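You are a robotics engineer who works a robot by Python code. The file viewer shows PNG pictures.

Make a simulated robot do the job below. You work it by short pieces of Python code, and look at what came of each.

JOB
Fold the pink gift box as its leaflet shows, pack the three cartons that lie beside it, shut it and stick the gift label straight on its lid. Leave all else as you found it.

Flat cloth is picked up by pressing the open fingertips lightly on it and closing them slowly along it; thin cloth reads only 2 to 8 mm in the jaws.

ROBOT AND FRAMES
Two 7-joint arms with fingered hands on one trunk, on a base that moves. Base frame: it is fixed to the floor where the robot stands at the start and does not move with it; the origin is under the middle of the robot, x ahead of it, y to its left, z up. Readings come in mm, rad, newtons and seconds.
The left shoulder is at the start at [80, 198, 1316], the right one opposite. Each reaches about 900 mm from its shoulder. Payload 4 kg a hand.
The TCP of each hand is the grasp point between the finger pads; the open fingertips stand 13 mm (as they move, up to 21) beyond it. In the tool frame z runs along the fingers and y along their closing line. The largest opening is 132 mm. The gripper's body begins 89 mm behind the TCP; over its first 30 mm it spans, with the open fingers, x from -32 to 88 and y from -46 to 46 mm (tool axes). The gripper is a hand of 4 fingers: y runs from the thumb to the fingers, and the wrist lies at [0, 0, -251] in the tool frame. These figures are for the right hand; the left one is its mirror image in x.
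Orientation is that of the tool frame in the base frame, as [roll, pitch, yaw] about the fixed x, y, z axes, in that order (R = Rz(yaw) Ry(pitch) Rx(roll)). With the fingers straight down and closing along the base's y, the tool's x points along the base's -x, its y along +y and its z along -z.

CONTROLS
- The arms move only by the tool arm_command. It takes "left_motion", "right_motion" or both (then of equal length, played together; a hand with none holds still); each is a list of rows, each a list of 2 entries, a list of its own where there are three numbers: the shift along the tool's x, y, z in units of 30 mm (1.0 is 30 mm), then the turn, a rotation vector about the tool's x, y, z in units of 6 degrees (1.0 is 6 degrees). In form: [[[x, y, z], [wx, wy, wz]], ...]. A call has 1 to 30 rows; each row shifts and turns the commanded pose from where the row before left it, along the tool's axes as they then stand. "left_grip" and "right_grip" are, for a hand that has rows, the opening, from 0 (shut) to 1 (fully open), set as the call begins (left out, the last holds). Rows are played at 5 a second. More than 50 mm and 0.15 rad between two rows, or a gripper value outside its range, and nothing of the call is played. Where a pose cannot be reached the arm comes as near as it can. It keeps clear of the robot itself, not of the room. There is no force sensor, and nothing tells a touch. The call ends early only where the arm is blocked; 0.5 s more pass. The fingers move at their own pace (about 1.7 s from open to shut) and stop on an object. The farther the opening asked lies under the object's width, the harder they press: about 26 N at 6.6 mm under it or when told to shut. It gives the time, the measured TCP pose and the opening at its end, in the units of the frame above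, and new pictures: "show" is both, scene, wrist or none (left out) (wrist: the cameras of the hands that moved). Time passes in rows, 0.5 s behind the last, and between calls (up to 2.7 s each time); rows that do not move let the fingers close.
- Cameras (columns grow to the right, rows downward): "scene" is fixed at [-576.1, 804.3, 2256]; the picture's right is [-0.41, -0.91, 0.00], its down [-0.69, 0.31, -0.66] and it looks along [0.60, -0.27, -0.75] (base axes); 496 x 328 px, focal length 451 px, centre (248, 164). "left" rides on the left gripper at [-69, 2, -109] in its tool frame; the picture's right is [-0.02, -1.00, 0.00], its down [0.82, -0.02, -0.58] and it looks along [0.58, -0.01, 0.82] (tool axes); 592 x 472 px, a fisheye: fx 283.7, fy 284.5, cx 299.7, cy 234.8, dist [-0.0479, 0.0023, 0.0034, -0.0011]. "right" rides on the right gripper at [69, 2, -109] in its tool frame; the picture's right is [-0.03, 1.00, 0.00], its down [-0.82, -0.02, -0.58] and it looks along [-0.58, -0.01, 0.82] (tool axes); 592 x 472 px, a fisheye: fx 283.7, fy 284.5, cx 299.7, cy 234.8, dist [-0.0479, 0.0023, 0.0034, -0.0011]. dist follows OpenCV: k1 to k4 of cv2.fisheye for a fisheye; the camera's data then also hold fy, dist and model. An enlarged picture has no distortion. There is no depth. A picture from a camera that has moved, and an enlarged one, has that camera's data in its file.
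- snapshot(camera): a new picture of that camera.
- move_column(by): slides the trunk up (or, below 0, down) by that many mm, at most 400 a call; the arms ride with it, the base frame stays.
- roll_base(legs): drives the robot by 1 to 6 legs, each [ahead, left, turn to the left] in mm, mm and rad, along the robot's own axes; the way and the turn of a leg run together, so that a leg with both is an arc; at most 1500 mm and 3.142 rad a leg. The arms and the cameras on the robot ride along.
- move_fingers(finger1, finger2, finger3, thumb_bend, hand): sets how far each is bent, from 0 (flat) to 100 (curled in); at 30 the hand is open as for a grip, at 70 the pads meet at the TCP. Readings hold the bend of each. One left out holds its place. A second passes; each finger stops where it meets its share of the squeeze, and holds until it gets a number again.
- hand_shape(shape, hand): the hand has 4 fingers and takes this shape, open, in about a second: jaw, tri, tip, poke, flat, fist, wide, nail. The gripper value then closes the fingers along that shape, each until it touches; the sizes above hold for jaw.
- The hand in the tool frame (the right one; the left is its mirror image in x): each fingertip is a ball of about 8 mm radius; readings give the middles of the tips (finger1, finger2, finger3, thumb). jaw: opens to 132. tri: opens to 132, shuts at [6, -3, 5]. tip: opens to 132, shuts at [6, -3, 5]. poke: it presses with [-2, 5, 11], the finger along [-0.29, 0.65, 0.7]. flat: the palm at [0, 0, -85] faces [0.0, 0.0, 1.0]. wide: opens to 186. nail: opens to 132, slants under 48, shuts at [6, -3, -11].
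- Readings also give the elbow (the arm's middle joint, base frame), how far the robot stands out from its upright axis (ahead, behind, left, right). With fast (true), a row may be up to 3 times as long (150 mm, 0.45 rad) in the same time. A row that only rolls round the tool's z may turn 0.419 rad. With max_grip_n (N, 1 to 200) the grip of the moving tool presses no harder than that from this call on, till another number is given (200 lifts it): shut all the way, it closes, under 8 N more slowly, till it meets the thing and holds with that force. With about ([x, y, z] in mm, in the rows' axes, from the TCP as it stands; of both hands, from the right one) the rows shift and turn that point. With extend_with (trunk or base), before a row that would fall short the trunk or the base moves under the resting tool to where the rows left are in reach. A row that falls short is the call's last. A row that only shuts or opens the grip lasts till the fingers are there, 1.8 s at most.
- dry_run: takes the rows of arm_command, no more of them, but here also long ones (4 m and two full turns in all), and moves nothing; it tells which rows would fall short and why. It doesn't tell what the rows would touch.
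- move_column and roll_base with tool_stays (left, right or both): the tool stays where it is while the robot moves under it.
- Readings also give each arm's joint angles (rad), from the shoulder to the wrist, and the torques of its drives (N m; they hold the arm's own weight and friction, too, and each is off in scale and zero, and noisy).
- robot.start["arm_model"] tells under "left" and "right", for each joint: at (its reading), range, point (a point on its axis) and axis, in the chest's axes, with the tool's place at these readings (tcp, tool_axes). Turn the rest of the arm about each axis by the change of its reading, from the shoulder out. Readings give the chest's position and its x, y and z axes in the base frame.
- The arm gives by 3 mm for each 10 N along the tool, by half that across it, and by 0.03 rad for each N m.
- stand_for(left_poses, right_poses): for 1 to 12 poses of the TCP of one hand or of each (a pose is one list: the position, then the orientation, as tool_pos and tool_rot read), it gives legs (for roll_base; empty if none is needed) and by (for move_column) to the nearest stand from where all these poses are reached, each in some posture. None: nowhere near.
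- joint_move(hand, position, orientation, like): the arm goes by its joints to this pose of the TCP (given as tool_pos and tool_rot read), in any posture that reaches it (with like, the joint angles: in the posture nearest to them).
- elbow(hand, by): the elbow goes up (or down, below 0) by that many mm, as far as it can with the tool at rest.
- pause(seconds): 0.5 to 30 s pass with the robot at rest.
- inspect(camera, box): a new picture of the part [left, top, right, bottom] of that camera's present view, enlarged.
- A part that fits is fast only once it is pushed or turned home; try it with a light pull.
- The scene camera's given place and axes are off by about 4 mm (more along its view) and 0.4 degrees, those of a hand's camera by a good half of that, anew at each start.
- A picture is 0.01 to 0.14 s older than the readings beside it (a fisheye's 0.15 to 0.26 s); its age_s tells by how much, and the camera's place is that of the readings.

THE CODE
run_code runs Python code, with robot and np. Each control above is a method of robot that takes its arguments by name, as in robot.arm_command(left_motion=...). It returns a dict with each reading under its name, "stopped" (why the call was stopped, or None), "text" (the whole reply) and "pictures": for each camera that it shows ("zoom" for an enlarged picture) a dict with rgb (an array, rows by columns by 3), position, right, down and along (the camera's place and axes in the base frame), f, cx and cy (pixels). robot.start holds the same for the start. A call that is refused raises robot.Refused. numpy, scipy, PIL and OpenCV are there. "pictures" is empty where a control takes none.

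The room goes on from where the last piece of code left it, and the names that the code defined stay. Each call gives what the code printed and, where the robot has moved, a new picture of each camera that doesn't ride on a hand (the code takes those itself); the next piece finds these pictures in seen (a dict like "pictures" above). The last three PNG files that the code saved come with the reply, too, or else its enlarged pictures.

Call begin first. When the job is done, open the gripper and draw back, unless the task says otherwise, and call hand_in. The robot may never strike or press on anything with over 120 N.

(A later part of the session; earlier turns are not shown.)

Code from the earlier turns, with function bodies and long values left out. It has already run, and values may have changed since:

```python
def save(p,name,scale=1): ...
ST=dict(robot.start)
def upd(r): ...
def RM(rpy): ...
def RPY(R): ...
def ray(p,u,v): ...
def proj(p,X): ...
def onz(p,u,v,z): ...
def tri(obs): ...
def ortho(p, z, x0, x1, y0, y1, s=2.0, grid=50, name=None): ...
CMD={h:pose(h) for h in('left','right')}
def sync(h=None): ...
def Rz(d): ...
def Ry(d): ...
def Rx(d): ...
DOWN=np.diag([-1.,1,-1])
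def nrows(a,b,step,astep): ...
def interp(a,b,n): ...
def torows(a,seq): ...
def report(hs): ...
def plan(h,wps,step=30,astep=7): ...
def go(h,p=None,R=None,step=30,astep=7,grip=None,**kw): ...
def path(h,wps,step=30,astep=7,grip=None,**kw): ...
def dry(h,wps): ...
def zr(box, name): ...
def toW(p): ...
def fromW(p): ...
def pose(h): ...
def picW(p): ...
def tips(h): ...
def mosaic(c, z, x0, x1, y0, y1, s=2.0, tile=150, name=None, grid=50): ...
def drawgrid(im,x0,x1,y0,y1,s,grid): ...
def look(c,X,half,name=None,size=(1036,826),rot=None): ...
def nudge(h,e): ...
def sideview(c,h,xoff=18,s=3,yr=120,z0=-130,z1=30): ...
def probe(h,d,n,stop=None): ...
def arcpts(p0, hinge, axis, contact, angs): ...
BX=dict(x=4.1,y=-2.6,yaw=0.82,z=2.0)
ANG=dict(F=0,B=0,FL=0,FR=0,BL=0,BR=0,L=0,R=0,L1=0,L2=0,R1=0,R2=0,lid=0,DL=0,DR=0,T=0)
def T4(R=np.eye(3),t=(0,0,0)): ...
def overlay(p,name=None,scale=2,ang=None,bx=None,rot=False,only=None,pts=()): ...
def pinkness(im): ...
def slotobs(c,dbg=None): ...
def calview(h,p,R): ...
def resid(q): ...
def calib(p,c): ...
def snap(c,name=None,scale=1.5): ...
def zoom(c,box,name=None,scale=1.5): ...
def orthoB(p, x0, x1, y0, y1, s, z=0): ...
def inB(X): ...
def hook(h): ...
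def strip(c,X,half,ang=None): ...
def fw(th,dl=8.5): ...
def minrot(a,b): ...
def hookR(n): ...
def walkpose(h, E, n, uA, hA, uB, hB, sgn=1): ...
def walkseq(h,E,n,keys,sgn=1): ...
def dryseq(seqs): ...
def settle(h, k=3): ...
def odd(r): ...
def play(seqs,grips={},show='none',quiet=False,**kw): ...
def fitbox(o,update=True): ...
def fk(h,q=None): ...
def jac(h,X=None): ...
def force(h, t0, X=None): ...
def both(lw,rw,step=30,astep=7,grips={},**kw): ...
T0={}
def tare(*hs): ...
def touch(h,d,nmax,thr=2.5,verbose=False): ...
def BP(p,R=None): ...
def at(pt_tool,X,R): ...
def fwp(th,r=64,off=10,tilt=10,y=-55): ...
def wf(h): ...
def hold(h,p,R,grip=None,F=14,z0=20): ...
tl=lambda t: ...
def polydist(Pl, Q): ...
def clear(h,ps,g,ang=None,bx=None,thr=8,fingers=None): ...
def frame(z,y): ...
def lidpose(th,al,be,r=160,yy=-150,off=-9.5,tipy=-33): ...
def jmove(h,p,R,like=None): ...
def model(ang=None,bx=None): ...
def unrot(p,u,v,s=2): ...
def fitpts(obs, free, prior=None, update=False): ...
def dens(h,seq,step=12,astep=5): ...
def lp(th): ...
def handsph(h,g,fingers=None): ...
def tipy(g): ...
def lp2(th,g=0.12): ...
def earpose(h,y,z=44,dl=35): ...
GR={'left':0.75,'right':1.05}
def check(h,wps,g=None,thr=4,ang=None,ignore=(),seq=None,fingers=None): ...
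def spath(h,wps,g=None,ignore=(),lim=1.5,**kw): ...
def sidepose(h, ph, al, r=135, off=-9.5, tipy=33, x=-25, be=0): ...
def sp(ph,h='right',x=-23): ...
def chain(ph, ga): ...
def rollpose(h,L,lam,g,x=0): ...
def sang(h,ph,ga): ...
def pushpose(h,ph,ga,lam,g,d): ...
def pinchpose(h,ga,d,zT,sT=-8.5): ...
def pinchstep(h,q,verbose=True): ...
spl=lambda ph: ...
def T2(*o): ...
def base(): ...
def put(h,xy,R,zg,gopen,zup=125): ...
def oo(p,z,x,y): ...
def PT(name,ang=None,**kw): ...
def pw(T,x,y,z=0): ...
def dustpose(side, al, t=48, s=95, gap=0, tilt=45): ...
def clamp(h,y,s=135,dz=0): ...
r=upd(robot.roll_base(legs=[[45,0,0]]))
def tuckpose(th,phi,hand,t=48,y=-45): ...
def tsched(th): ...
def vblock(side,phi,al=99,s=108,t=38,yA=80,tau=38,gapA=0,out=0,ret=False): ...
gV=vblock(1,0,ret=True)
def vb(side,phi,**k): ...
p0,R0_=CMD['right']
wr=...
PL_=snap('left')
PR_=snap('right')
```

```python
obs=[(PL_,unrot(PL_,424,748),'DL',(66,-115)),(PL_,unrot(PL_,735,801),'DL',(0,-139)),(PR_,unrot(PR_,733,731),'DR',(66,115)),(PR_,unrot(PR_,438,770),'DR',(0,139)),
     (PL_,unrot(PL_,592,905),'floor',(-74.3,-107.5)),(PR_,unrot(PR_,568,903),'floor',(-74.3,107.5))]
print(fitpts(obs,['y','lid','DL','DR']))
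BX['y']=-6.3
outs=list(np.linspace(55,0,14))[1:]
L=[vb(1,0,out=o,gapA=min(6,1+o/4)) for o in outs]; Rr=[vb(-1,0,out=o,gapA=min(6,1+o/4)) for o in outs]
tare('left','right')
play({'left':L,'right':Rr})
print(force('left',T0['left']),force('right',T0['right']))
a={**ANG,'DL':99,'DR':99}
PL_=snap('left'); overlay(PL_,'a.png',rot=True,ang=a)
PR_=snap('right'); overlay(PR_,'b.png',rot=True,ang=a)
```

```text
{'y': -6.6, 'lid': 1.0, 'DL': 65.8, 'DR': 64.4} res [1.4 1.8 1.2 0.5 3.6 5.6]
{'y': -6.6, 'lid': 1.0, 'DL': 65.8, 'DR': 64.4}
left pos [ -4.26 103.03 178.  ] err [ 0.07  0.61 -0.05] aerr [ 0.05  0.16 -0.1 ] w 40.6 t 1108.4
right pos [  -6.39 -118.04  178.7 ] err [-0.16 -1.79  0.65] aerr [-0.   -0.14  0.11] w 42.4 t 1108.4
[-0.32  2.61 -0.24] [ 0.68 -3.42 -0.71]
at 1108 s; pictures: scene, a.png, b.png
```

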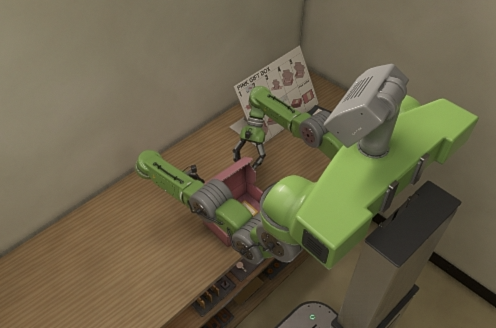

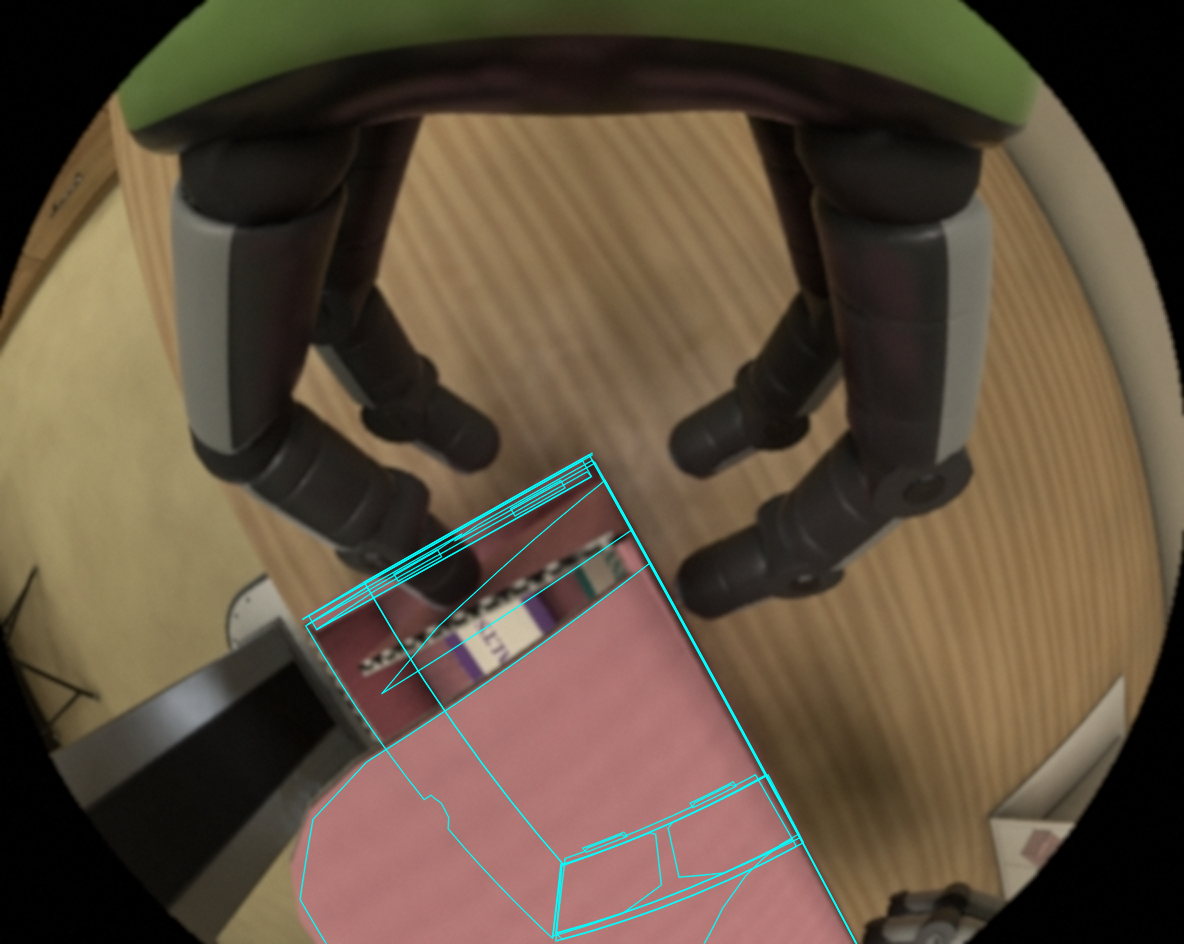

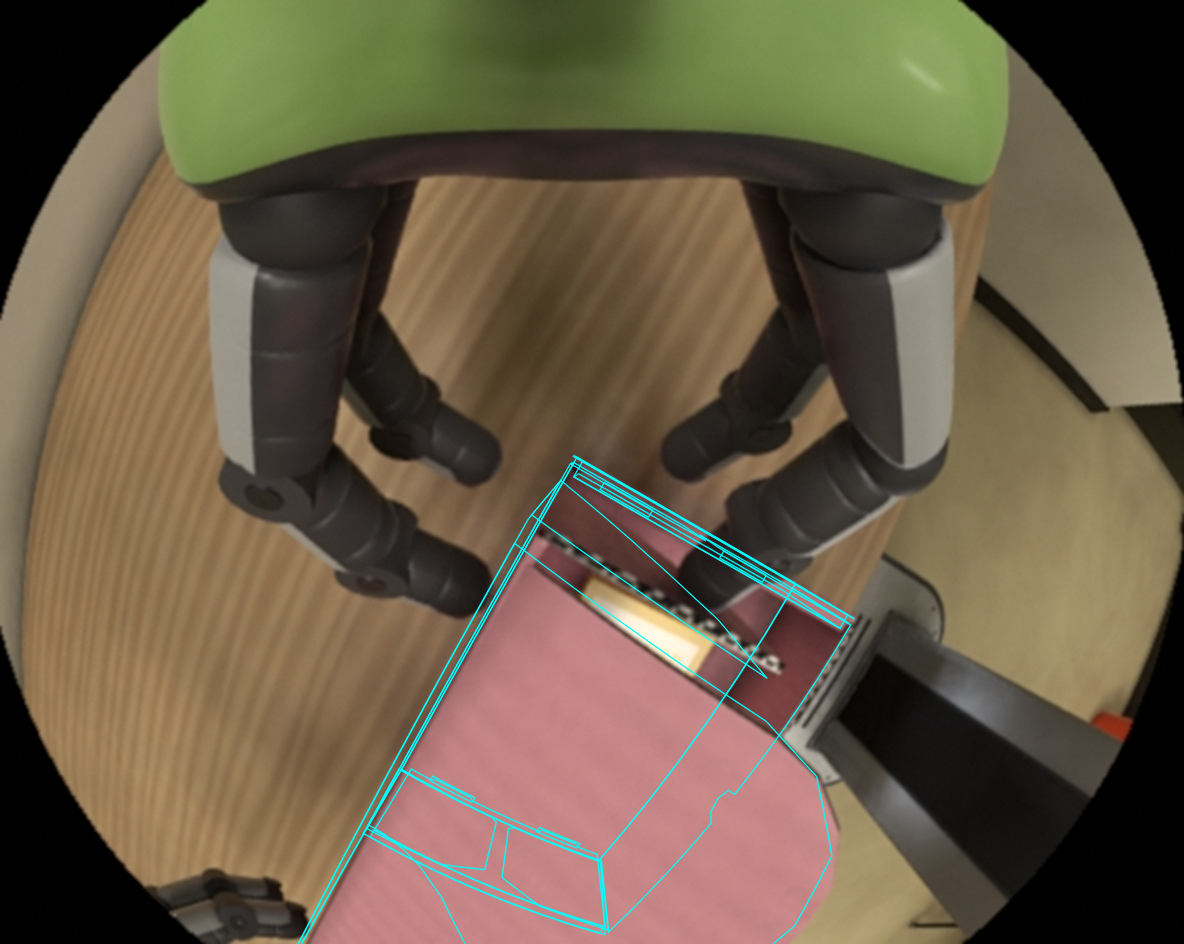

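```python
def sw(phis,out=-2.5):
    f=lambda ph: 108-6*ph/55
    play({'left':[vb(1,ph,out=out,s=f(ph)) for ph in phis],'right':[vb(-1,ph,out=out,s=f(ph)) for ph in phis]})
    print(force('left',T0['left']),force('right',T0['right']))
    a={**ANG,'DL':99,'DR':99,'lid':phis[-1]+1}
    global PL_,PR_
    PL_=snap('left'); overlay(PL_,'a.png',rot=True,ang=a)
    PR_=snap('right'); overlay(PR_,'b.png',rot=True,ang=a)
sw([0,0]+list(np.arange(2,26.1,2)))
```

```text
left pos [-49.77  99.82 163.2 ] err [-2.04 -0.48  0.45] aerr [ 0.13 -0.   -0.06] w 40.3 t 1111.9
right pos [ -52.29 -114.43  162.9 ] err [-2.7  -1.05  0.15] aerr [ 0.03 -0.    0.24] w 40.9 t 1111.9
[0.05 4.61 4.13] [ 0.89 -4.61  4.78]
at 1112 s; pictures: scene, a.png, b.png
```

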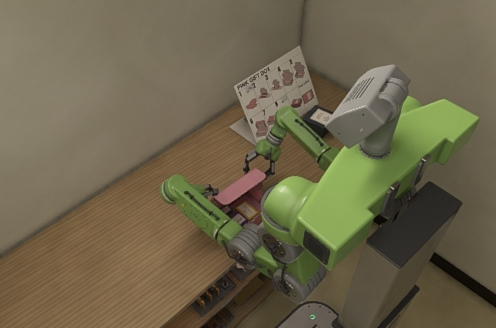

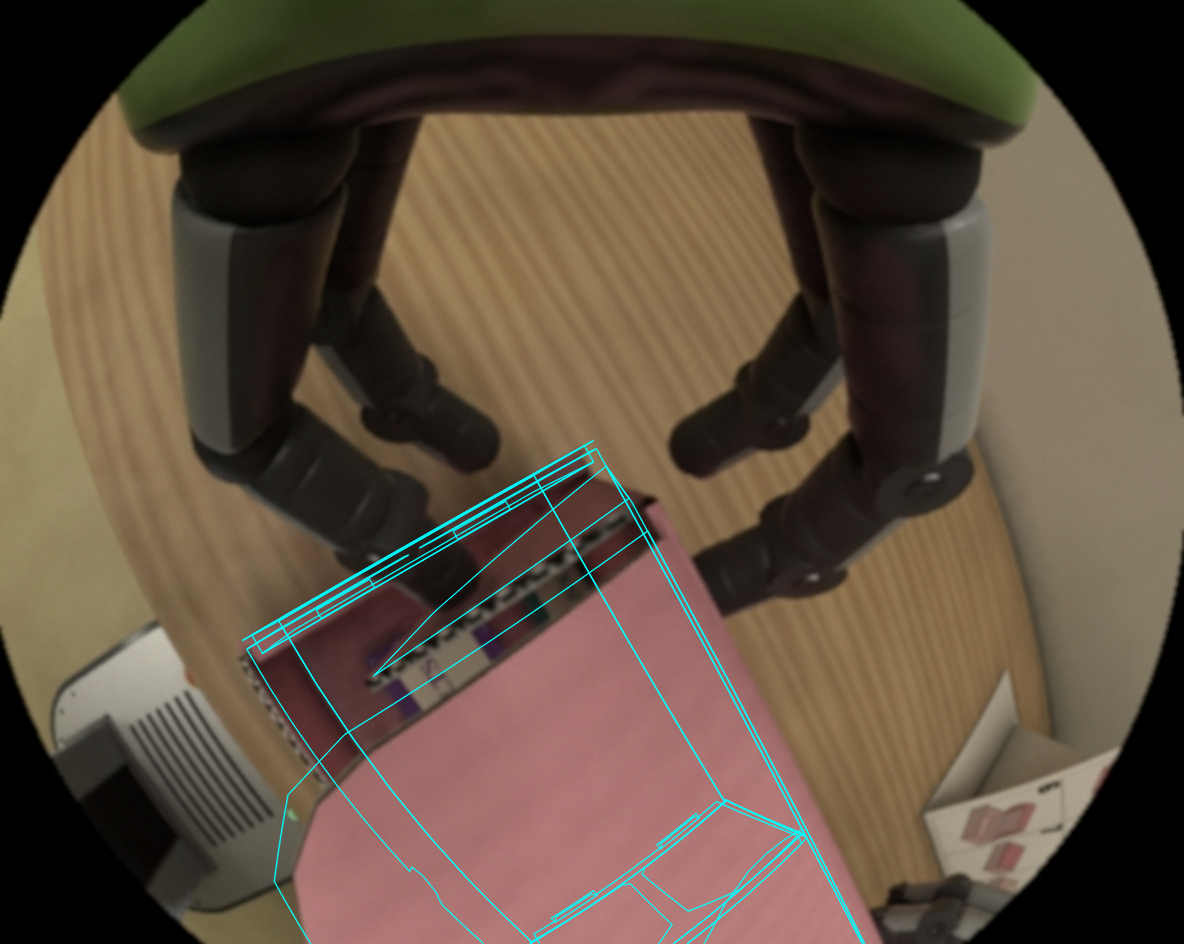

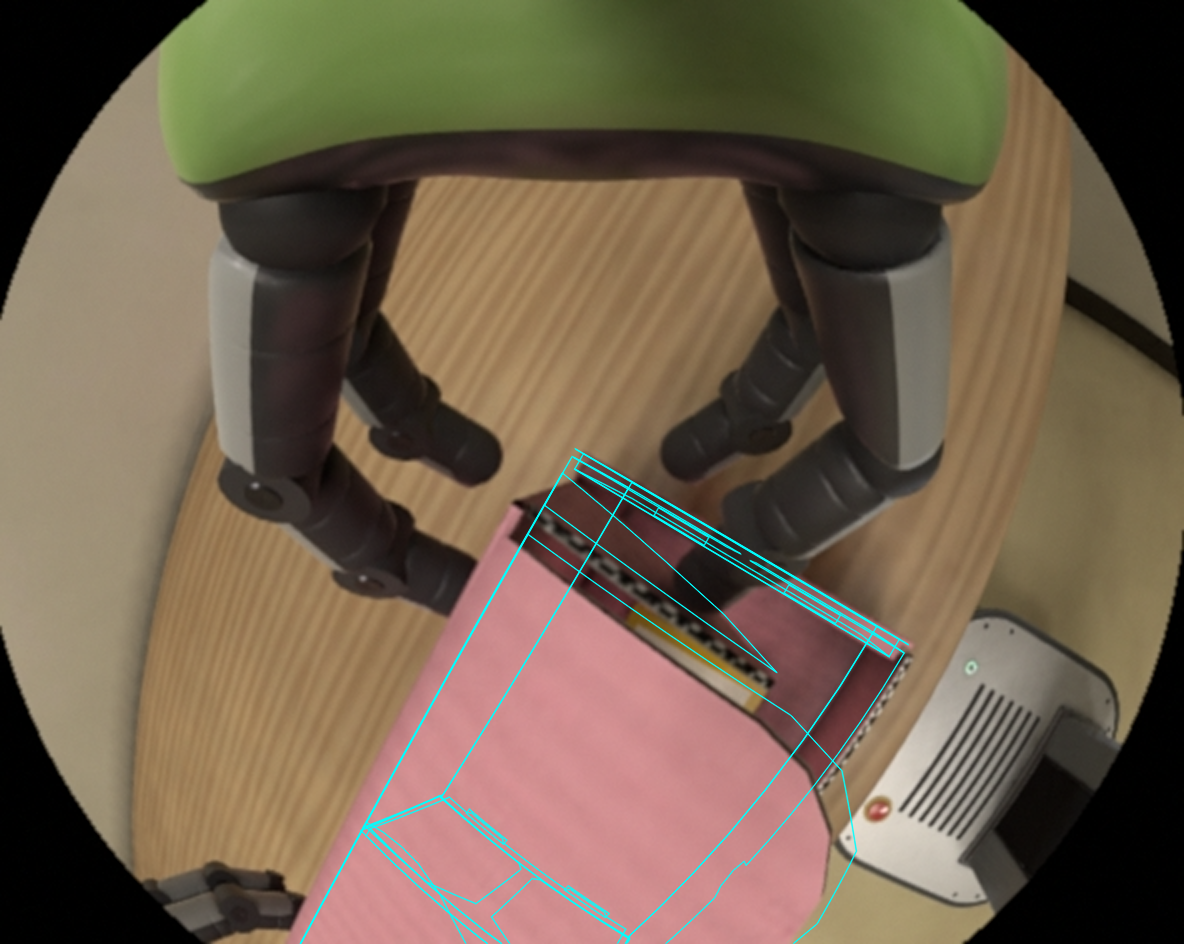

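```python
sw(list(np.arange(28,42.1,2)))
```

```text
left pos [-70.88 100.63 145.2 ] err [-2.61  0.16  0.33] aerr [-0.04  0.04 -0.16] w 39.6 t 1114.7
right pos [ -70.56 -113.55  144.9 ] err [-0.42 -0.36  0.03] aerr [-0.08  0.16 -0.1 ] w 41.1 t 1114.7
[0.86 4.   4.42] [-0.42 -5.37  3.23]
at 1115 s; pictures: scene, a.png, b.png
```

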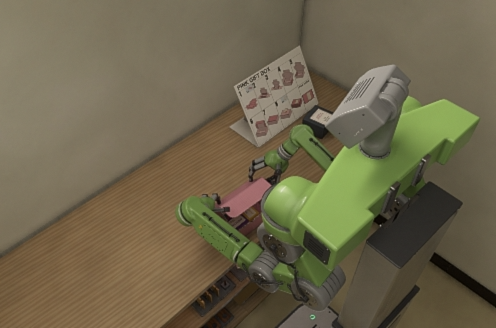

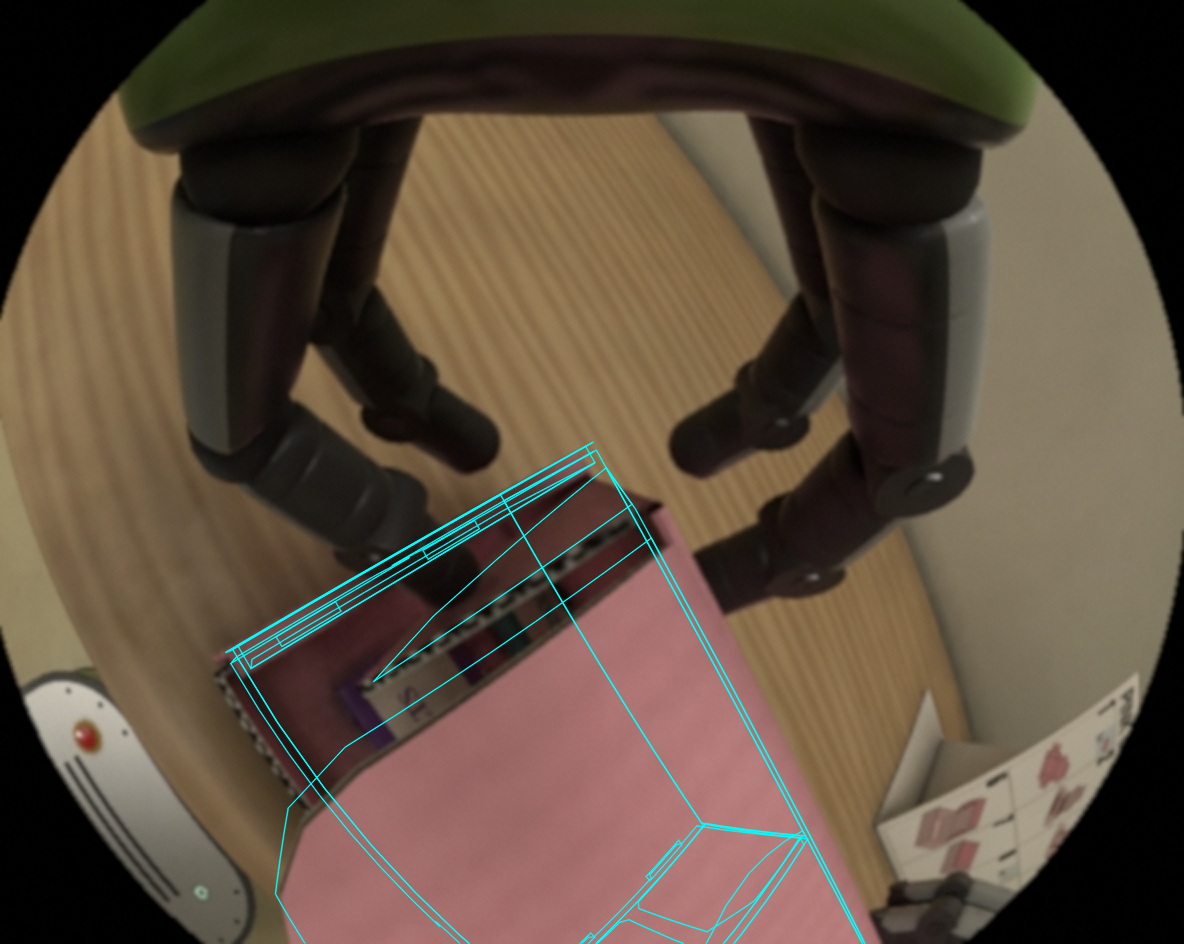

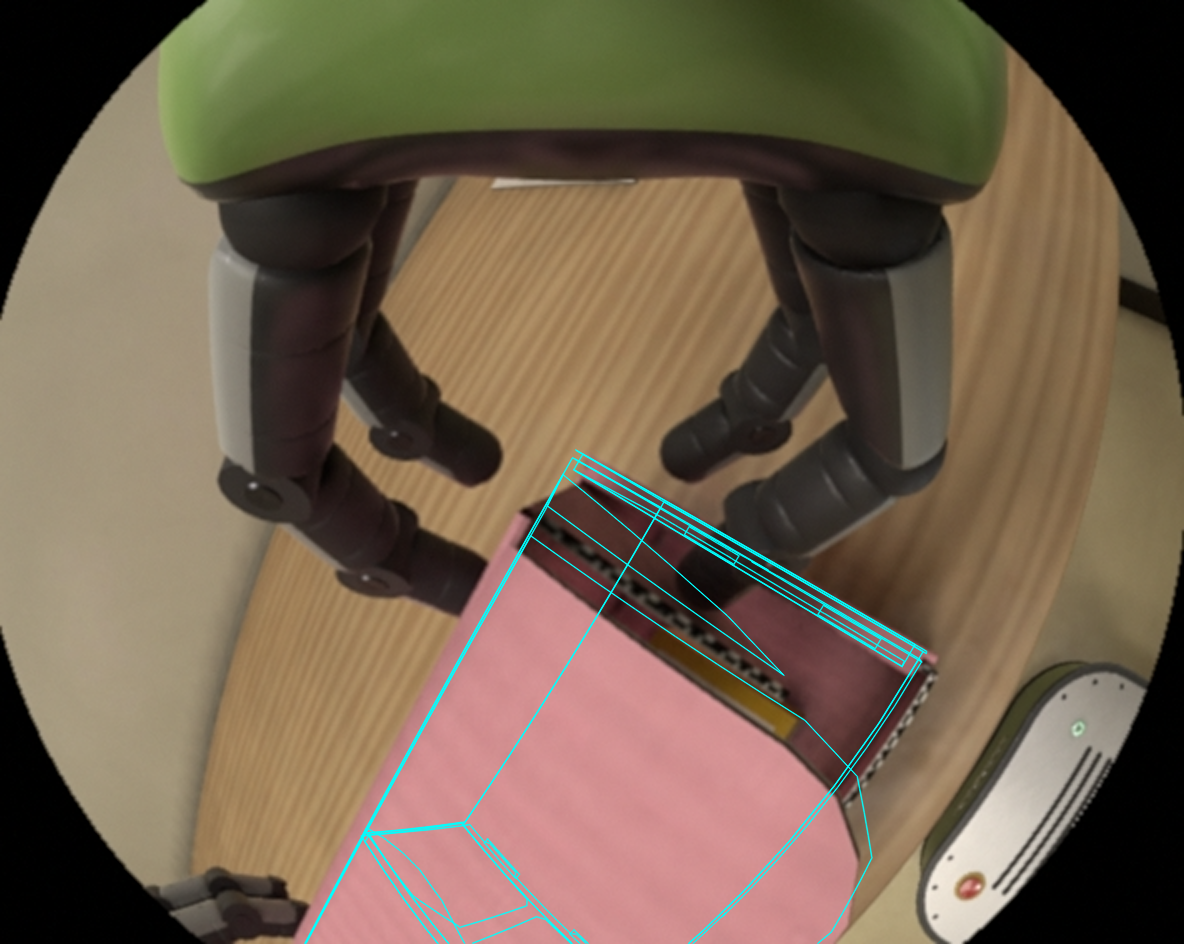

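```python
BX['x']-=3
sw(list(np.arange(43,60.1,2))+[60])
f=lambda ph: 108-6*ph/55
outs=[0,2,4,6,8,10]
play({'left':[vb(1,60,out=o,s=f(60)) for o in outs],'right':[vb(-1,60,out=o,s=f(60)) for o in outs]})
print(force('left',T0['left']),force('right',T0['right']))
a={**ANG,'DL':89,'DR':89,'lid':60}
PL_=snap('left'); overlay(PL_,'a.png',rot=True,ang=a)
PR_=snap('right'); overlay(PR_,'b.png',rot=True,ang=a)
z=zoom('scene',[190,160,300,250],'c.png')
```

```text
NOTE: stopped in row 6 (left hand): the arm was blocked; the commanded pose is now the measured one stopped in row 6 (left hand): the arm was blocked; the commanded pose is now the measured one ['stopped', 'text', 'stopped in row 6 (left hand)', 'pictures']
left pos [-79.89  98.93 137.  ] err [ 7.23 -1.68 17.66] aerr [-0.04 11.76 -0.36] w 41.8 t 1117.2
right pos [ -81.35 -113.23  135.8 ] err [ 7.64 -0.17 16.46] aerr [ 0.35 11.84  0.14] w 42.2 t 1117.2
Traceback (most recent call last):
  File "code155", line 3, in <module>
    sw(list(np.arange(43,60.1,2))+[60])
    ~~^^^^^^^^^^^^^^^^^^^^^^^^^^^^^^^^^
  File "code153", line 4, in sw
    play({'left':[vb(1,ph,out=out,s=f(ph)) for ph in phis],'right':[vb(-1,ph,out=out,s=f(ph)) for ph in phis]})
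    ~~~~^^^^^^^^^^^^^^^^^^^^^^^^^^^^^^^^^^^^^^^^^^^^^^^^^^^^^^^^^^^^^^^^^^^^^^^^^^^^^^^^^^^^^^^^^^^^^^^^^^^^^^^
  File "code34", line 20, in play
    raise RuntimeError('motion ended early')
RuntimeError: motion ended early
at 1117 s; pictures: scene
```

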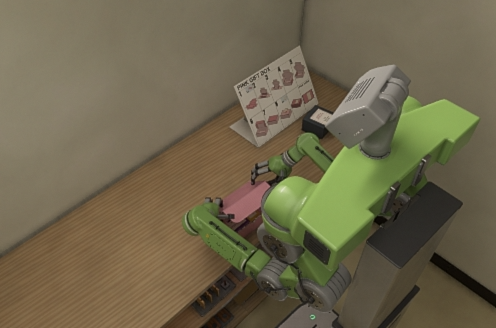

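```python
sync()
print(force('left',T0['left']),force('right',T0['right']))
for h in ('left','right'): print(h,ST[h+'_joint angles'],ST[h+'_joint torques'],toW(np.array(ST[h+'_elbow'])),ST[h+'_fingertips'])
print(ST['chest position'])
a={**ANG,'DL':99,'DR':99,'lid':48}
PL_=snap('left'); overlay(PL_,'a.png',rot=True,ang=a)
PR_=snap('right'); overlay(PR_,'b.png',rot=True,ang=a)
z=zoom('scene',[170,140,310,260],'c.png')
```

```text
[0.55 3.77 3.12] [ 0.09 -5.31  3.48]
left [0.15, -0.737, 1.344, 1.04, 1.126, -1.602, -0.522] [-1.65, 2.94, 13.77, 8.03, 0.72, 0.34, 0.0] [-476.34  187.01  340.4 ] [[-17.8, 28.0, 5.4], [17.4, 28.6, 4.8], [17.8, -28.2, 5.9], [-17.7, -29.3, 5.0]]
right [0.126, -0.78, 1.361, 1.058, 1.093, -1.552, -0.501] [-0.49, 2.56, 9.53, 5.17, 1.12, 0.39, 0.04] [-482.87 -209.59  339.1 ] [[17.6, 29.3, 5.5], [-17.9, 27.6, 4.9], [-18.0, -28.6, 5.0], [18.0, -28.9, 4.6]]
[-119.1, 270.3, 1380.6]
at 1117 s; pictures: a.png, b.png, c.png
```

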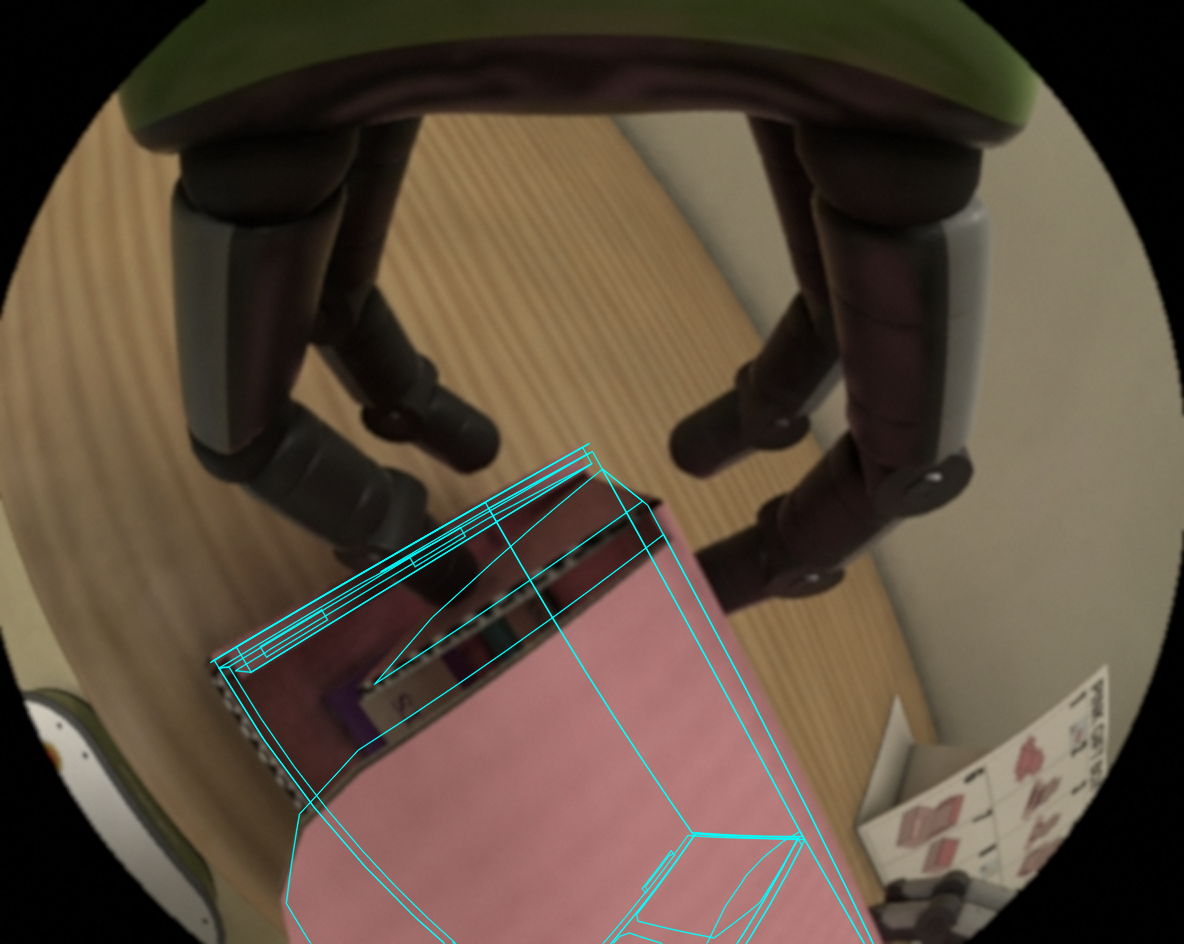

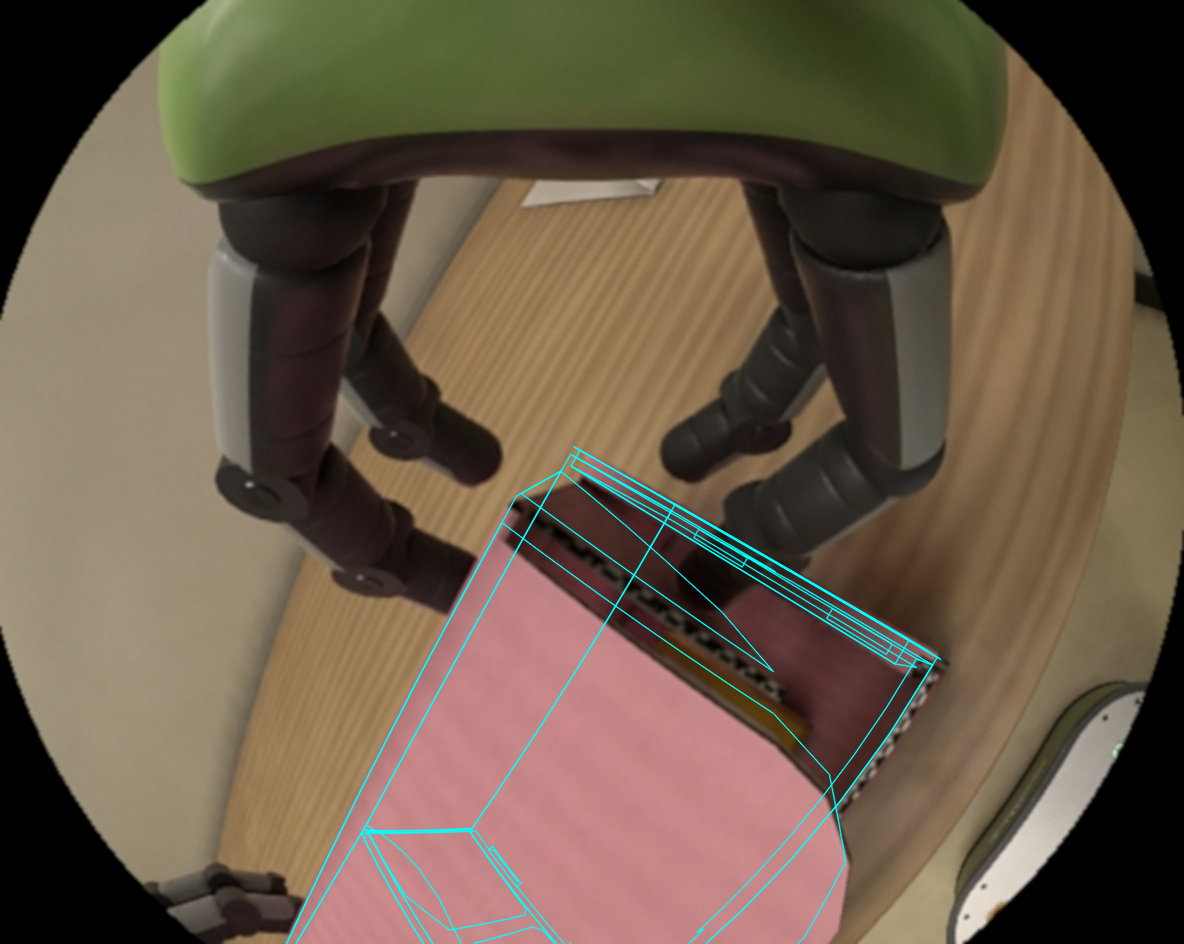

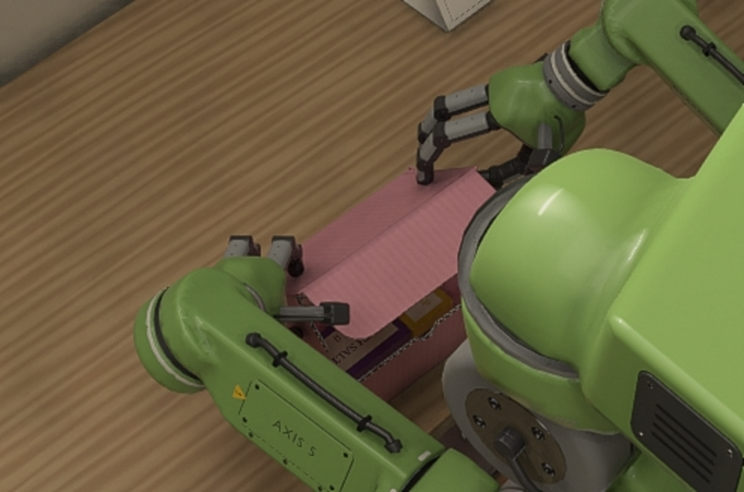

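```python
pl,Rl=CMD['left']; pr,Rr=CMD['right']
play({'left':[(pl+[0,o,0],Rl) for o in (2,4,6,8,10)],'right':[(pr+[0,-o,0],Rr) for o in (2,4,6,8,10)]})
print(force('left',T0['left']),force('right',T0['right']))
r=upd(robot.roll_base(legs=[[-70,0,0]],tool_stays='both')); print(r['stopped'],base()); report(['left','right']); sync()
for h in ('left','right'): print(h,ST[h+'_joint angles'],toW(np.array(ST[h+'_elbow'])))
a={**ANG,'DL':88,'DR':88,'lid':48}
PL_=snap('left'); overlay(PL_,'a.png',rot=True,ang=a)
PR_=snap('right'); overlay(PR_,'b.png',rot=True,ang=a)
```

```text
NOTE: stopped in row 1 (left hand): the arm was blocked; the commanded pose is now the measured one stopped in row 1 (left hand): the arm was blocked; the commanded pose is now the measured one ['stopped', 'text', 'stopped in row 1 (left hand)', 'pictures']
left pos [-78.52 101.65 138.1 ] err [ 1.37 -7.28  1.1 ] aerr [ 0.04 -0.04 -0.11] w 40.5 t 1118.5
right pos [ -80.97 -113.35  137.1 ] err [0.38 9.88 1.3 ] aerr [-0.08 -0.08 -0.11] w 41.2 t 1118.5
Traceback (most recent call last):
  File "code157", line 3, in <module>
    play({'left':[(pl+[0,o,0],Rl) for o in (2,4,6,8,10)],'right':[(pr+[0,-o,0],Rr) for o in (2,4,6,8,10)]})
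    ~~~~^^^^^^^^^^^^^^^^^^^^^^^^^^^^^^^^^^^^^^^^^^^^^^^^^^^^^^^^^^^^^^^^^^^^^^^^^^^^^^^^^^^^^^^^^^^^^^^^^^^
  File "code34", line 20, in play
    raise RuntimeError('motion ended early')
RuntimeError: motion ended early
at 1118 s; pictures: scene
```

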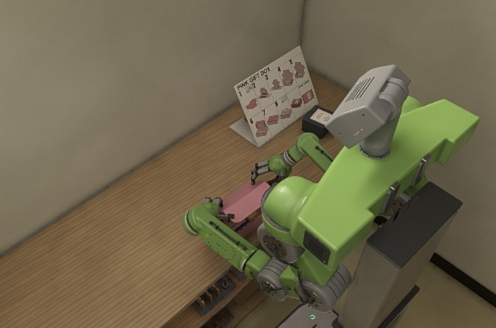

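```python
print(ST['text'][-400:])
sync()
r=upd(robot.roll_base(legs=[[-70,0,0]],tool_stays='both')); print(r['stopped'],base()); report(['left','right']); sync()
for h in ('left','right'): print(h,ST[h+'_joint angles'],toW(np.array(ST[h+'_elbow'])))
a={**ANG,'DL':97,'DR':99,'lid':48}
PL_=snap('left'); overlay(PL_,'a.png',rot=True,ang=a)
PR_=snap('right'); overlay(PR_,'b.png',rot=True,ang=a)
```

```text
a turn about the tool's z of: [0.349, -2.618]
trunk travel left (down, up): [-791.0, 49.0]
robot x, y, heading: [-120.2, 268.0, 0.306]
stands out: [538.0, 275.0, 299.0, 290.0]
chest position: [-119.1, 270.2, 1380.5]
chest axes: [[0.9531, 0.3027, -0.0012], [-0.3027, 0.9531, 0.0001], [0.0012, 0.0003, 1.0]]
stopped in row 1 (left hand): the arm was blocked; the commanded pose is now the measured one
None (array([-641. ,  -11.8]), np.float64(0.18))
left pos [-80.28  97.69 136.6 ] err [-1.76 -3.96 -1.5 ] aerr [ 0.04  0.04 -0.06] w 42.2 t 1120.4
right pos [ -82.34 -114.39  137.1 ] err [-1.37 -1.04  0.  ] aerr [ 0.12 -0.12 -0.02] w 41.0 t 1120.4
left [0.124, -0.407, 1.239, 0.812, 1.11, -1.58, -0.513] [-478.18  197.22  341.3 ]
right [0.105, -0.452, 1.267, 0.829, 1.08, -1.538, -0.487] [-486.99 -217.42  339.7 ]
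at 1120 s; pictures: scene, a.png, b.png
```

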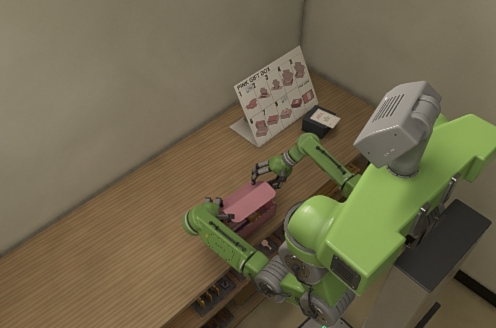

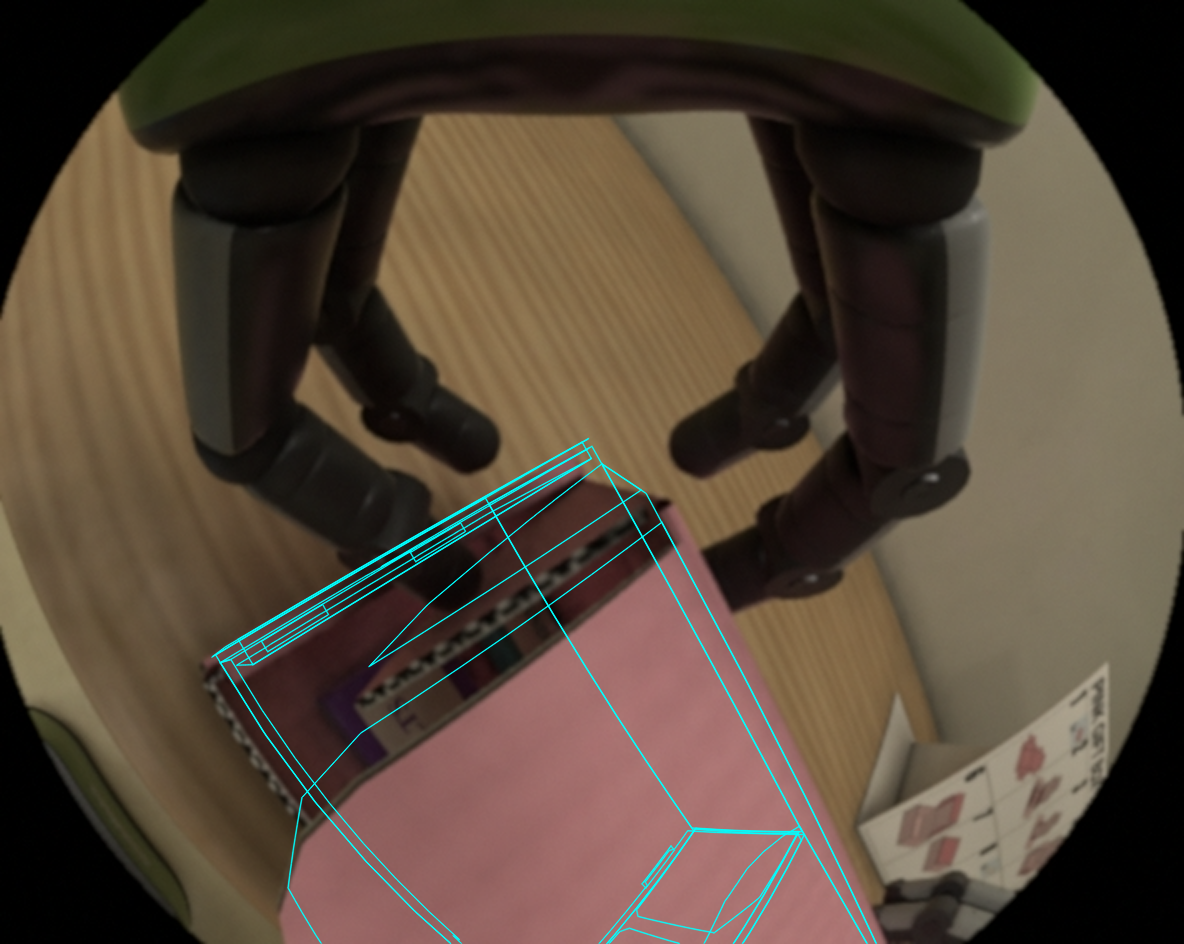

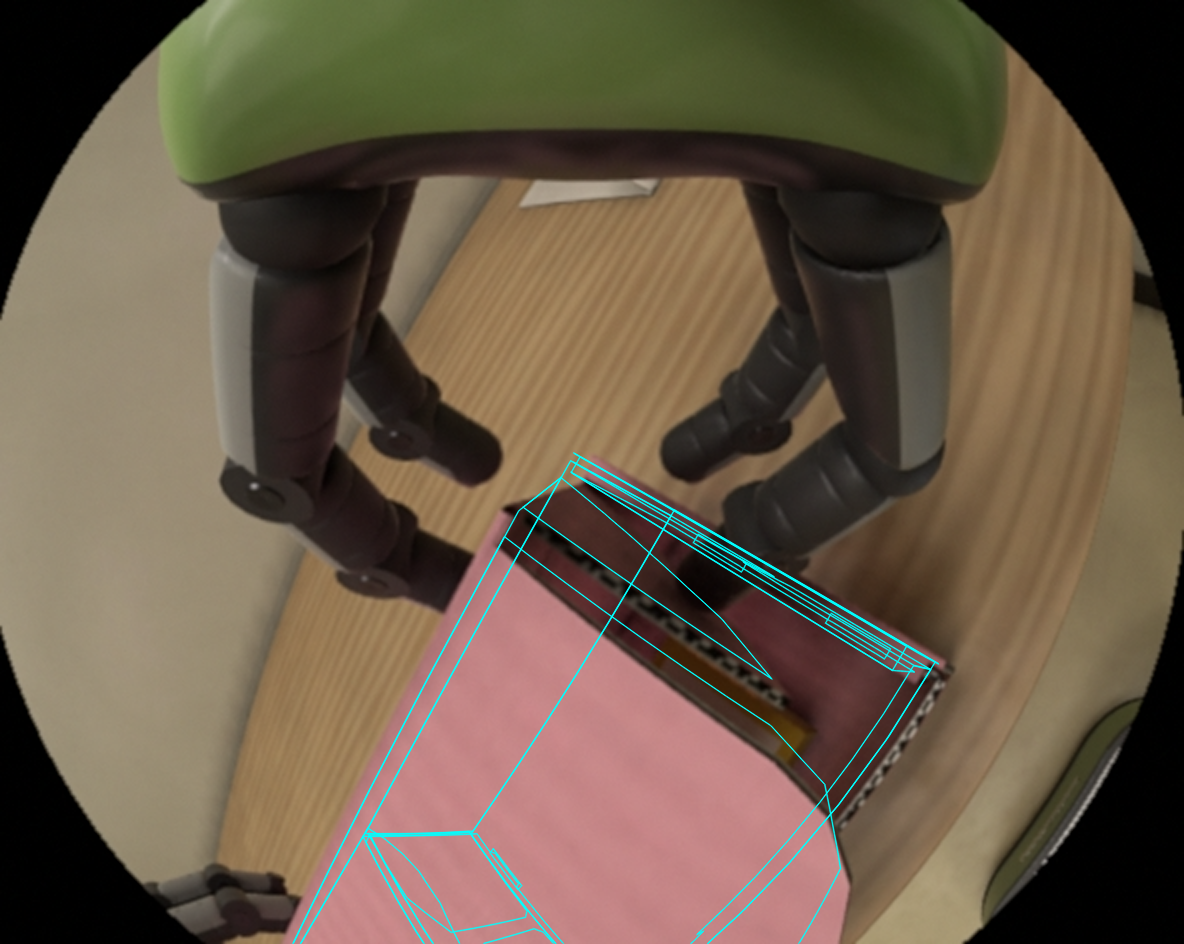

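```python
ANG.update(DL=100,DR=101,lid=46)
obs=[(PL_,unrot(PL_,207,668),'F',(75.3,-112.7)),(PR_,unrot(PR_,948,676),'F',(75.3,112.7)),
     (PL_,unrot(PL_,668,503),'lid',(145,105)),(PR_,unrot(PR_,505,511),'lid',(145,-105))]
print(fitpts(obs,['x','y','yaw','lid'],update=True))
tare('left','right')
f=lambda ph: 102
phis=[47,47,48,50,52,54,56,58,60]
outs=[0,1,1,1,1,1,1,1,1]
play({'left':[vb(1,ph,out=o,s=101) for ph,o in zip(phis,outs)],'right':[vb(-1,ph,out=o,s=101) for ph,o in zip(phis,outs)]})
print(force('left',T0['left']),force('right',T0['right']))
a={**ANG,'DL':96,'DR':96,'lid':60}
PL_=snap('left'); overlay(PL_,'a.png',rot=True,ang=a)
PR_=snap('right'); overlay(PR_,'b.png',rot=True,ang=a)
```

```text
{'x': -87.7, 'y': -7.4, 'yaw': -1.1, 'lid': 45.1} res [1.8 1.8 1.  1.1]
{'x': -87.7, 'y': -7.4, 'yaw': -1.1, 'lid': 45.1}
left pos [-93.2  106.64 120.7 ] err [0.94 3.56 1.59] aerr [0.   0.21 0.14] w 39.3 t 1123.1
right pos [ -99.02 -118.83  120.6 ] err [-0.64 -1.28  1.49] aerr [-0.24  0.28  0.31] w 40.7 t 1123.1
[-0.49  1.54  1.06] [-0.6  -0.71  2.04]
at 1123 s; pictures: scene, a.png, b.png
```

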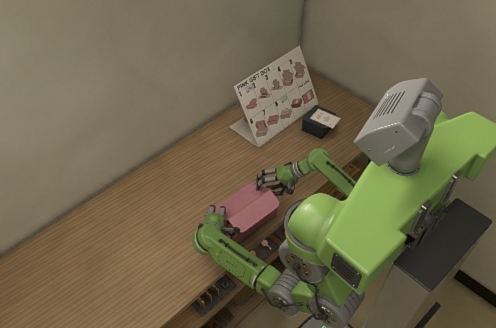

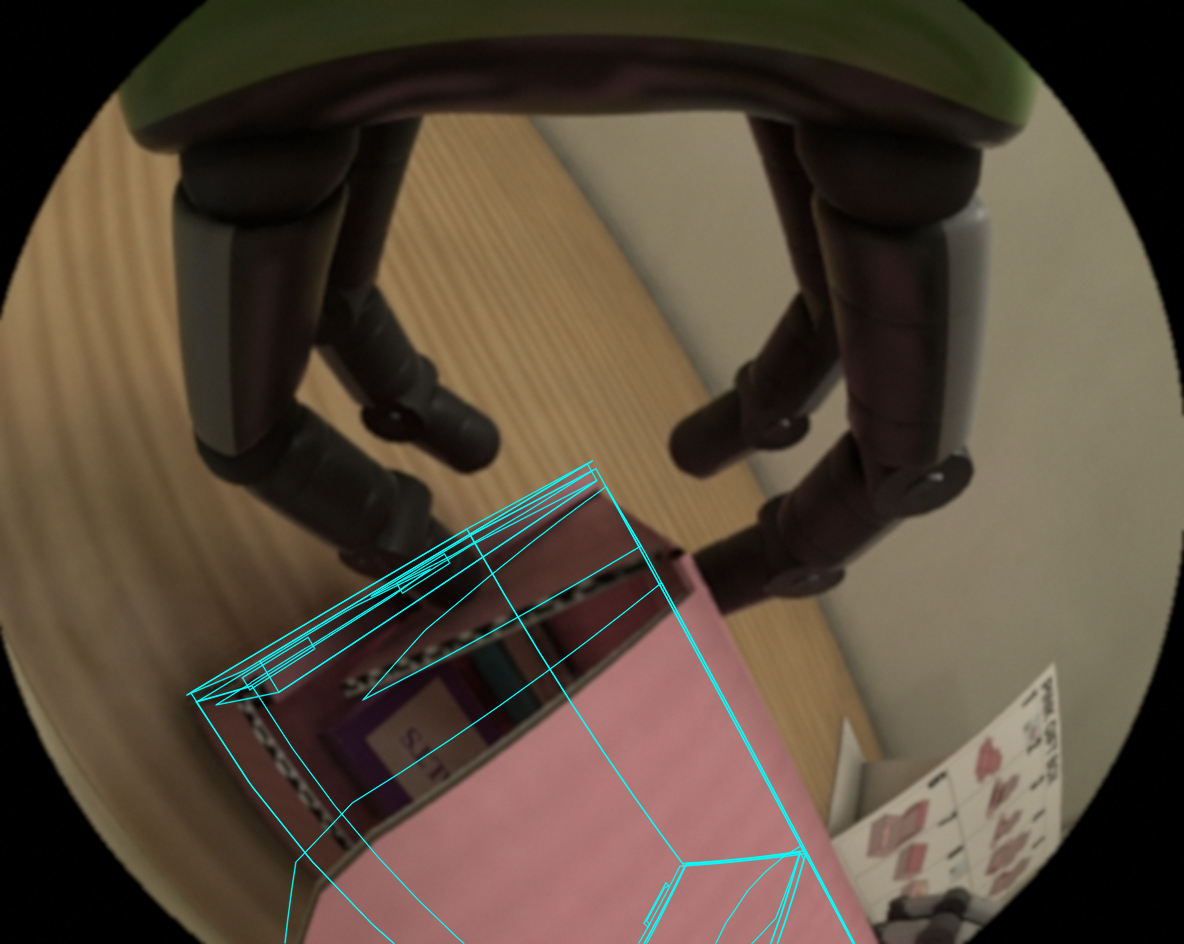

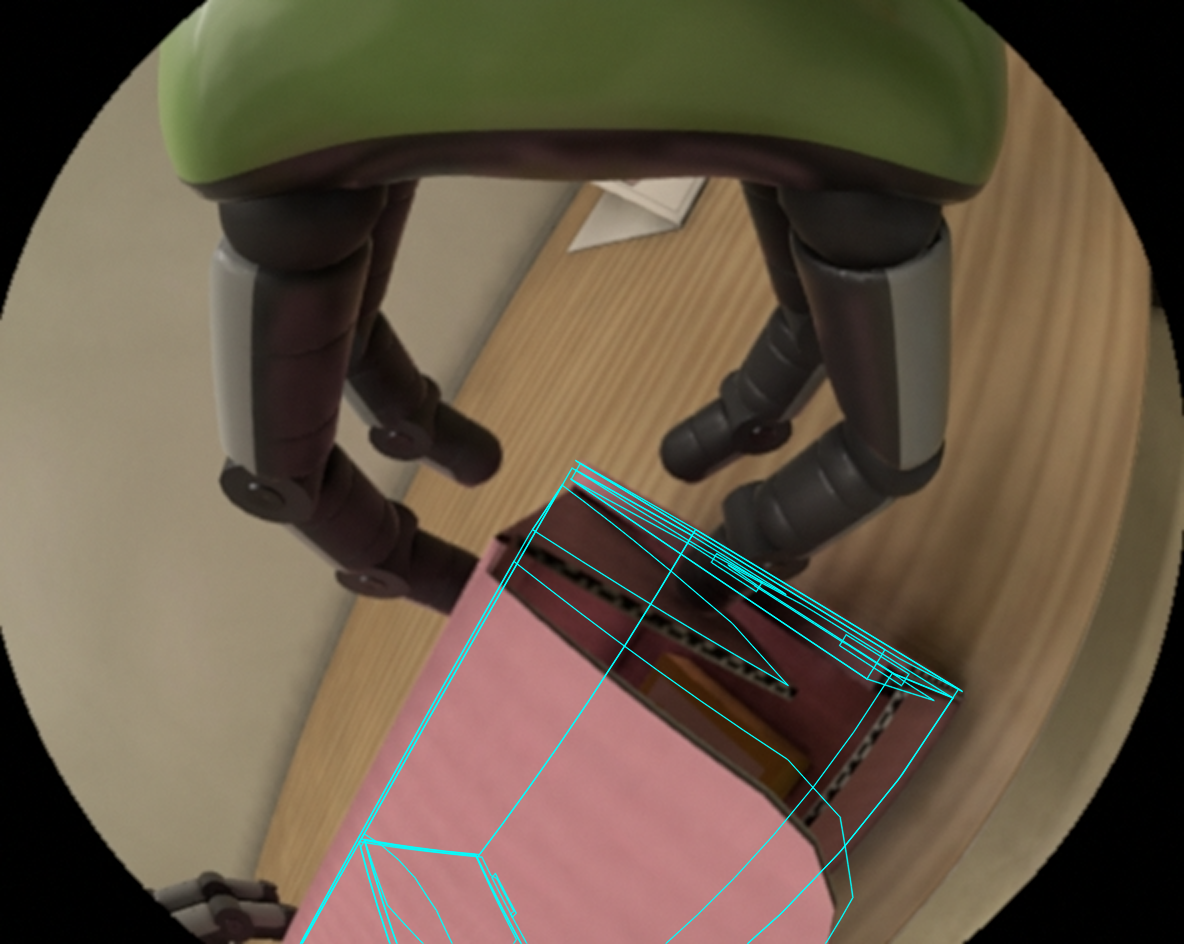

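```python
outs=[3,5,7,9]
play({'left':[vb(1,60,out=o-2,s=101) for o in outs],'right':[vb(-1,60,out=o,s=101) for o in outs]})
for h in ('left','right'): print(h,ST[h+'_joint angles'],toW(np.array(ST[h+'_elbow'])))
r=upd(robot.move_column(by=-80,tool_stays='both')); print(r['stopped'],ST['chest position']); report(['left','right']); sync()
for h in ('left','right'): print(h,ST[h+'_joint angles'],toW(np.array(ST[h+'_elbow'])))
ANG.update(DL=88,DR=88,lid=57)
PL_=snap('left'); overlay(PL_,'a.png',rot=True)
PR_=snap('right'); overlay(PR_,'b.png',rot=True)
```

```text
left pos [-91.79 111.86 120.2 ] err [2.24 2.77 1.09] aerr [0.   0.21 0.14] w 40.0 t 1124.4
right pos [ -97.97 -125.55  120.1 ] err [0.57 0.01 0.99] aerr [-0.24  0.28  0.31] w 40.6 t 1124.4
left [0.176, -0.543, 1.141, 0.963, 1.134, -1.344, -0.836] [-521.37  189.72  328.2 ]
right [0.147, -0.604, 1.162, 1.004, 1.086, -1.29, -0.796] [-538.49 -210.59  328.2 ]
None [-185.9, 249.5, 1350.6]
left pos [-91.63 112.02 120.7 ] err [2.39 2.94 1.59] aerr [0.   0.21 0.14] w 39.8 t 1125.8
right pos [ -98.28 -125.87  120.1 ] err [ 0.26 -0.32  0.99] aerr [-0.04  0.25 -0.09] w 40.8 t 1125.8
left [0.176, -0.569, 1.178, 1.068, 1.141, -1.452, -0.712] [-524.66  191.27  290.2 ]
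right [0.148, -0.639, 1.208, 1.103, 1.091, -1.389, -0.681] [-535.24 -214.64  294.4 ]
at 1126 s; pictures: scene, a.png, b.png
```

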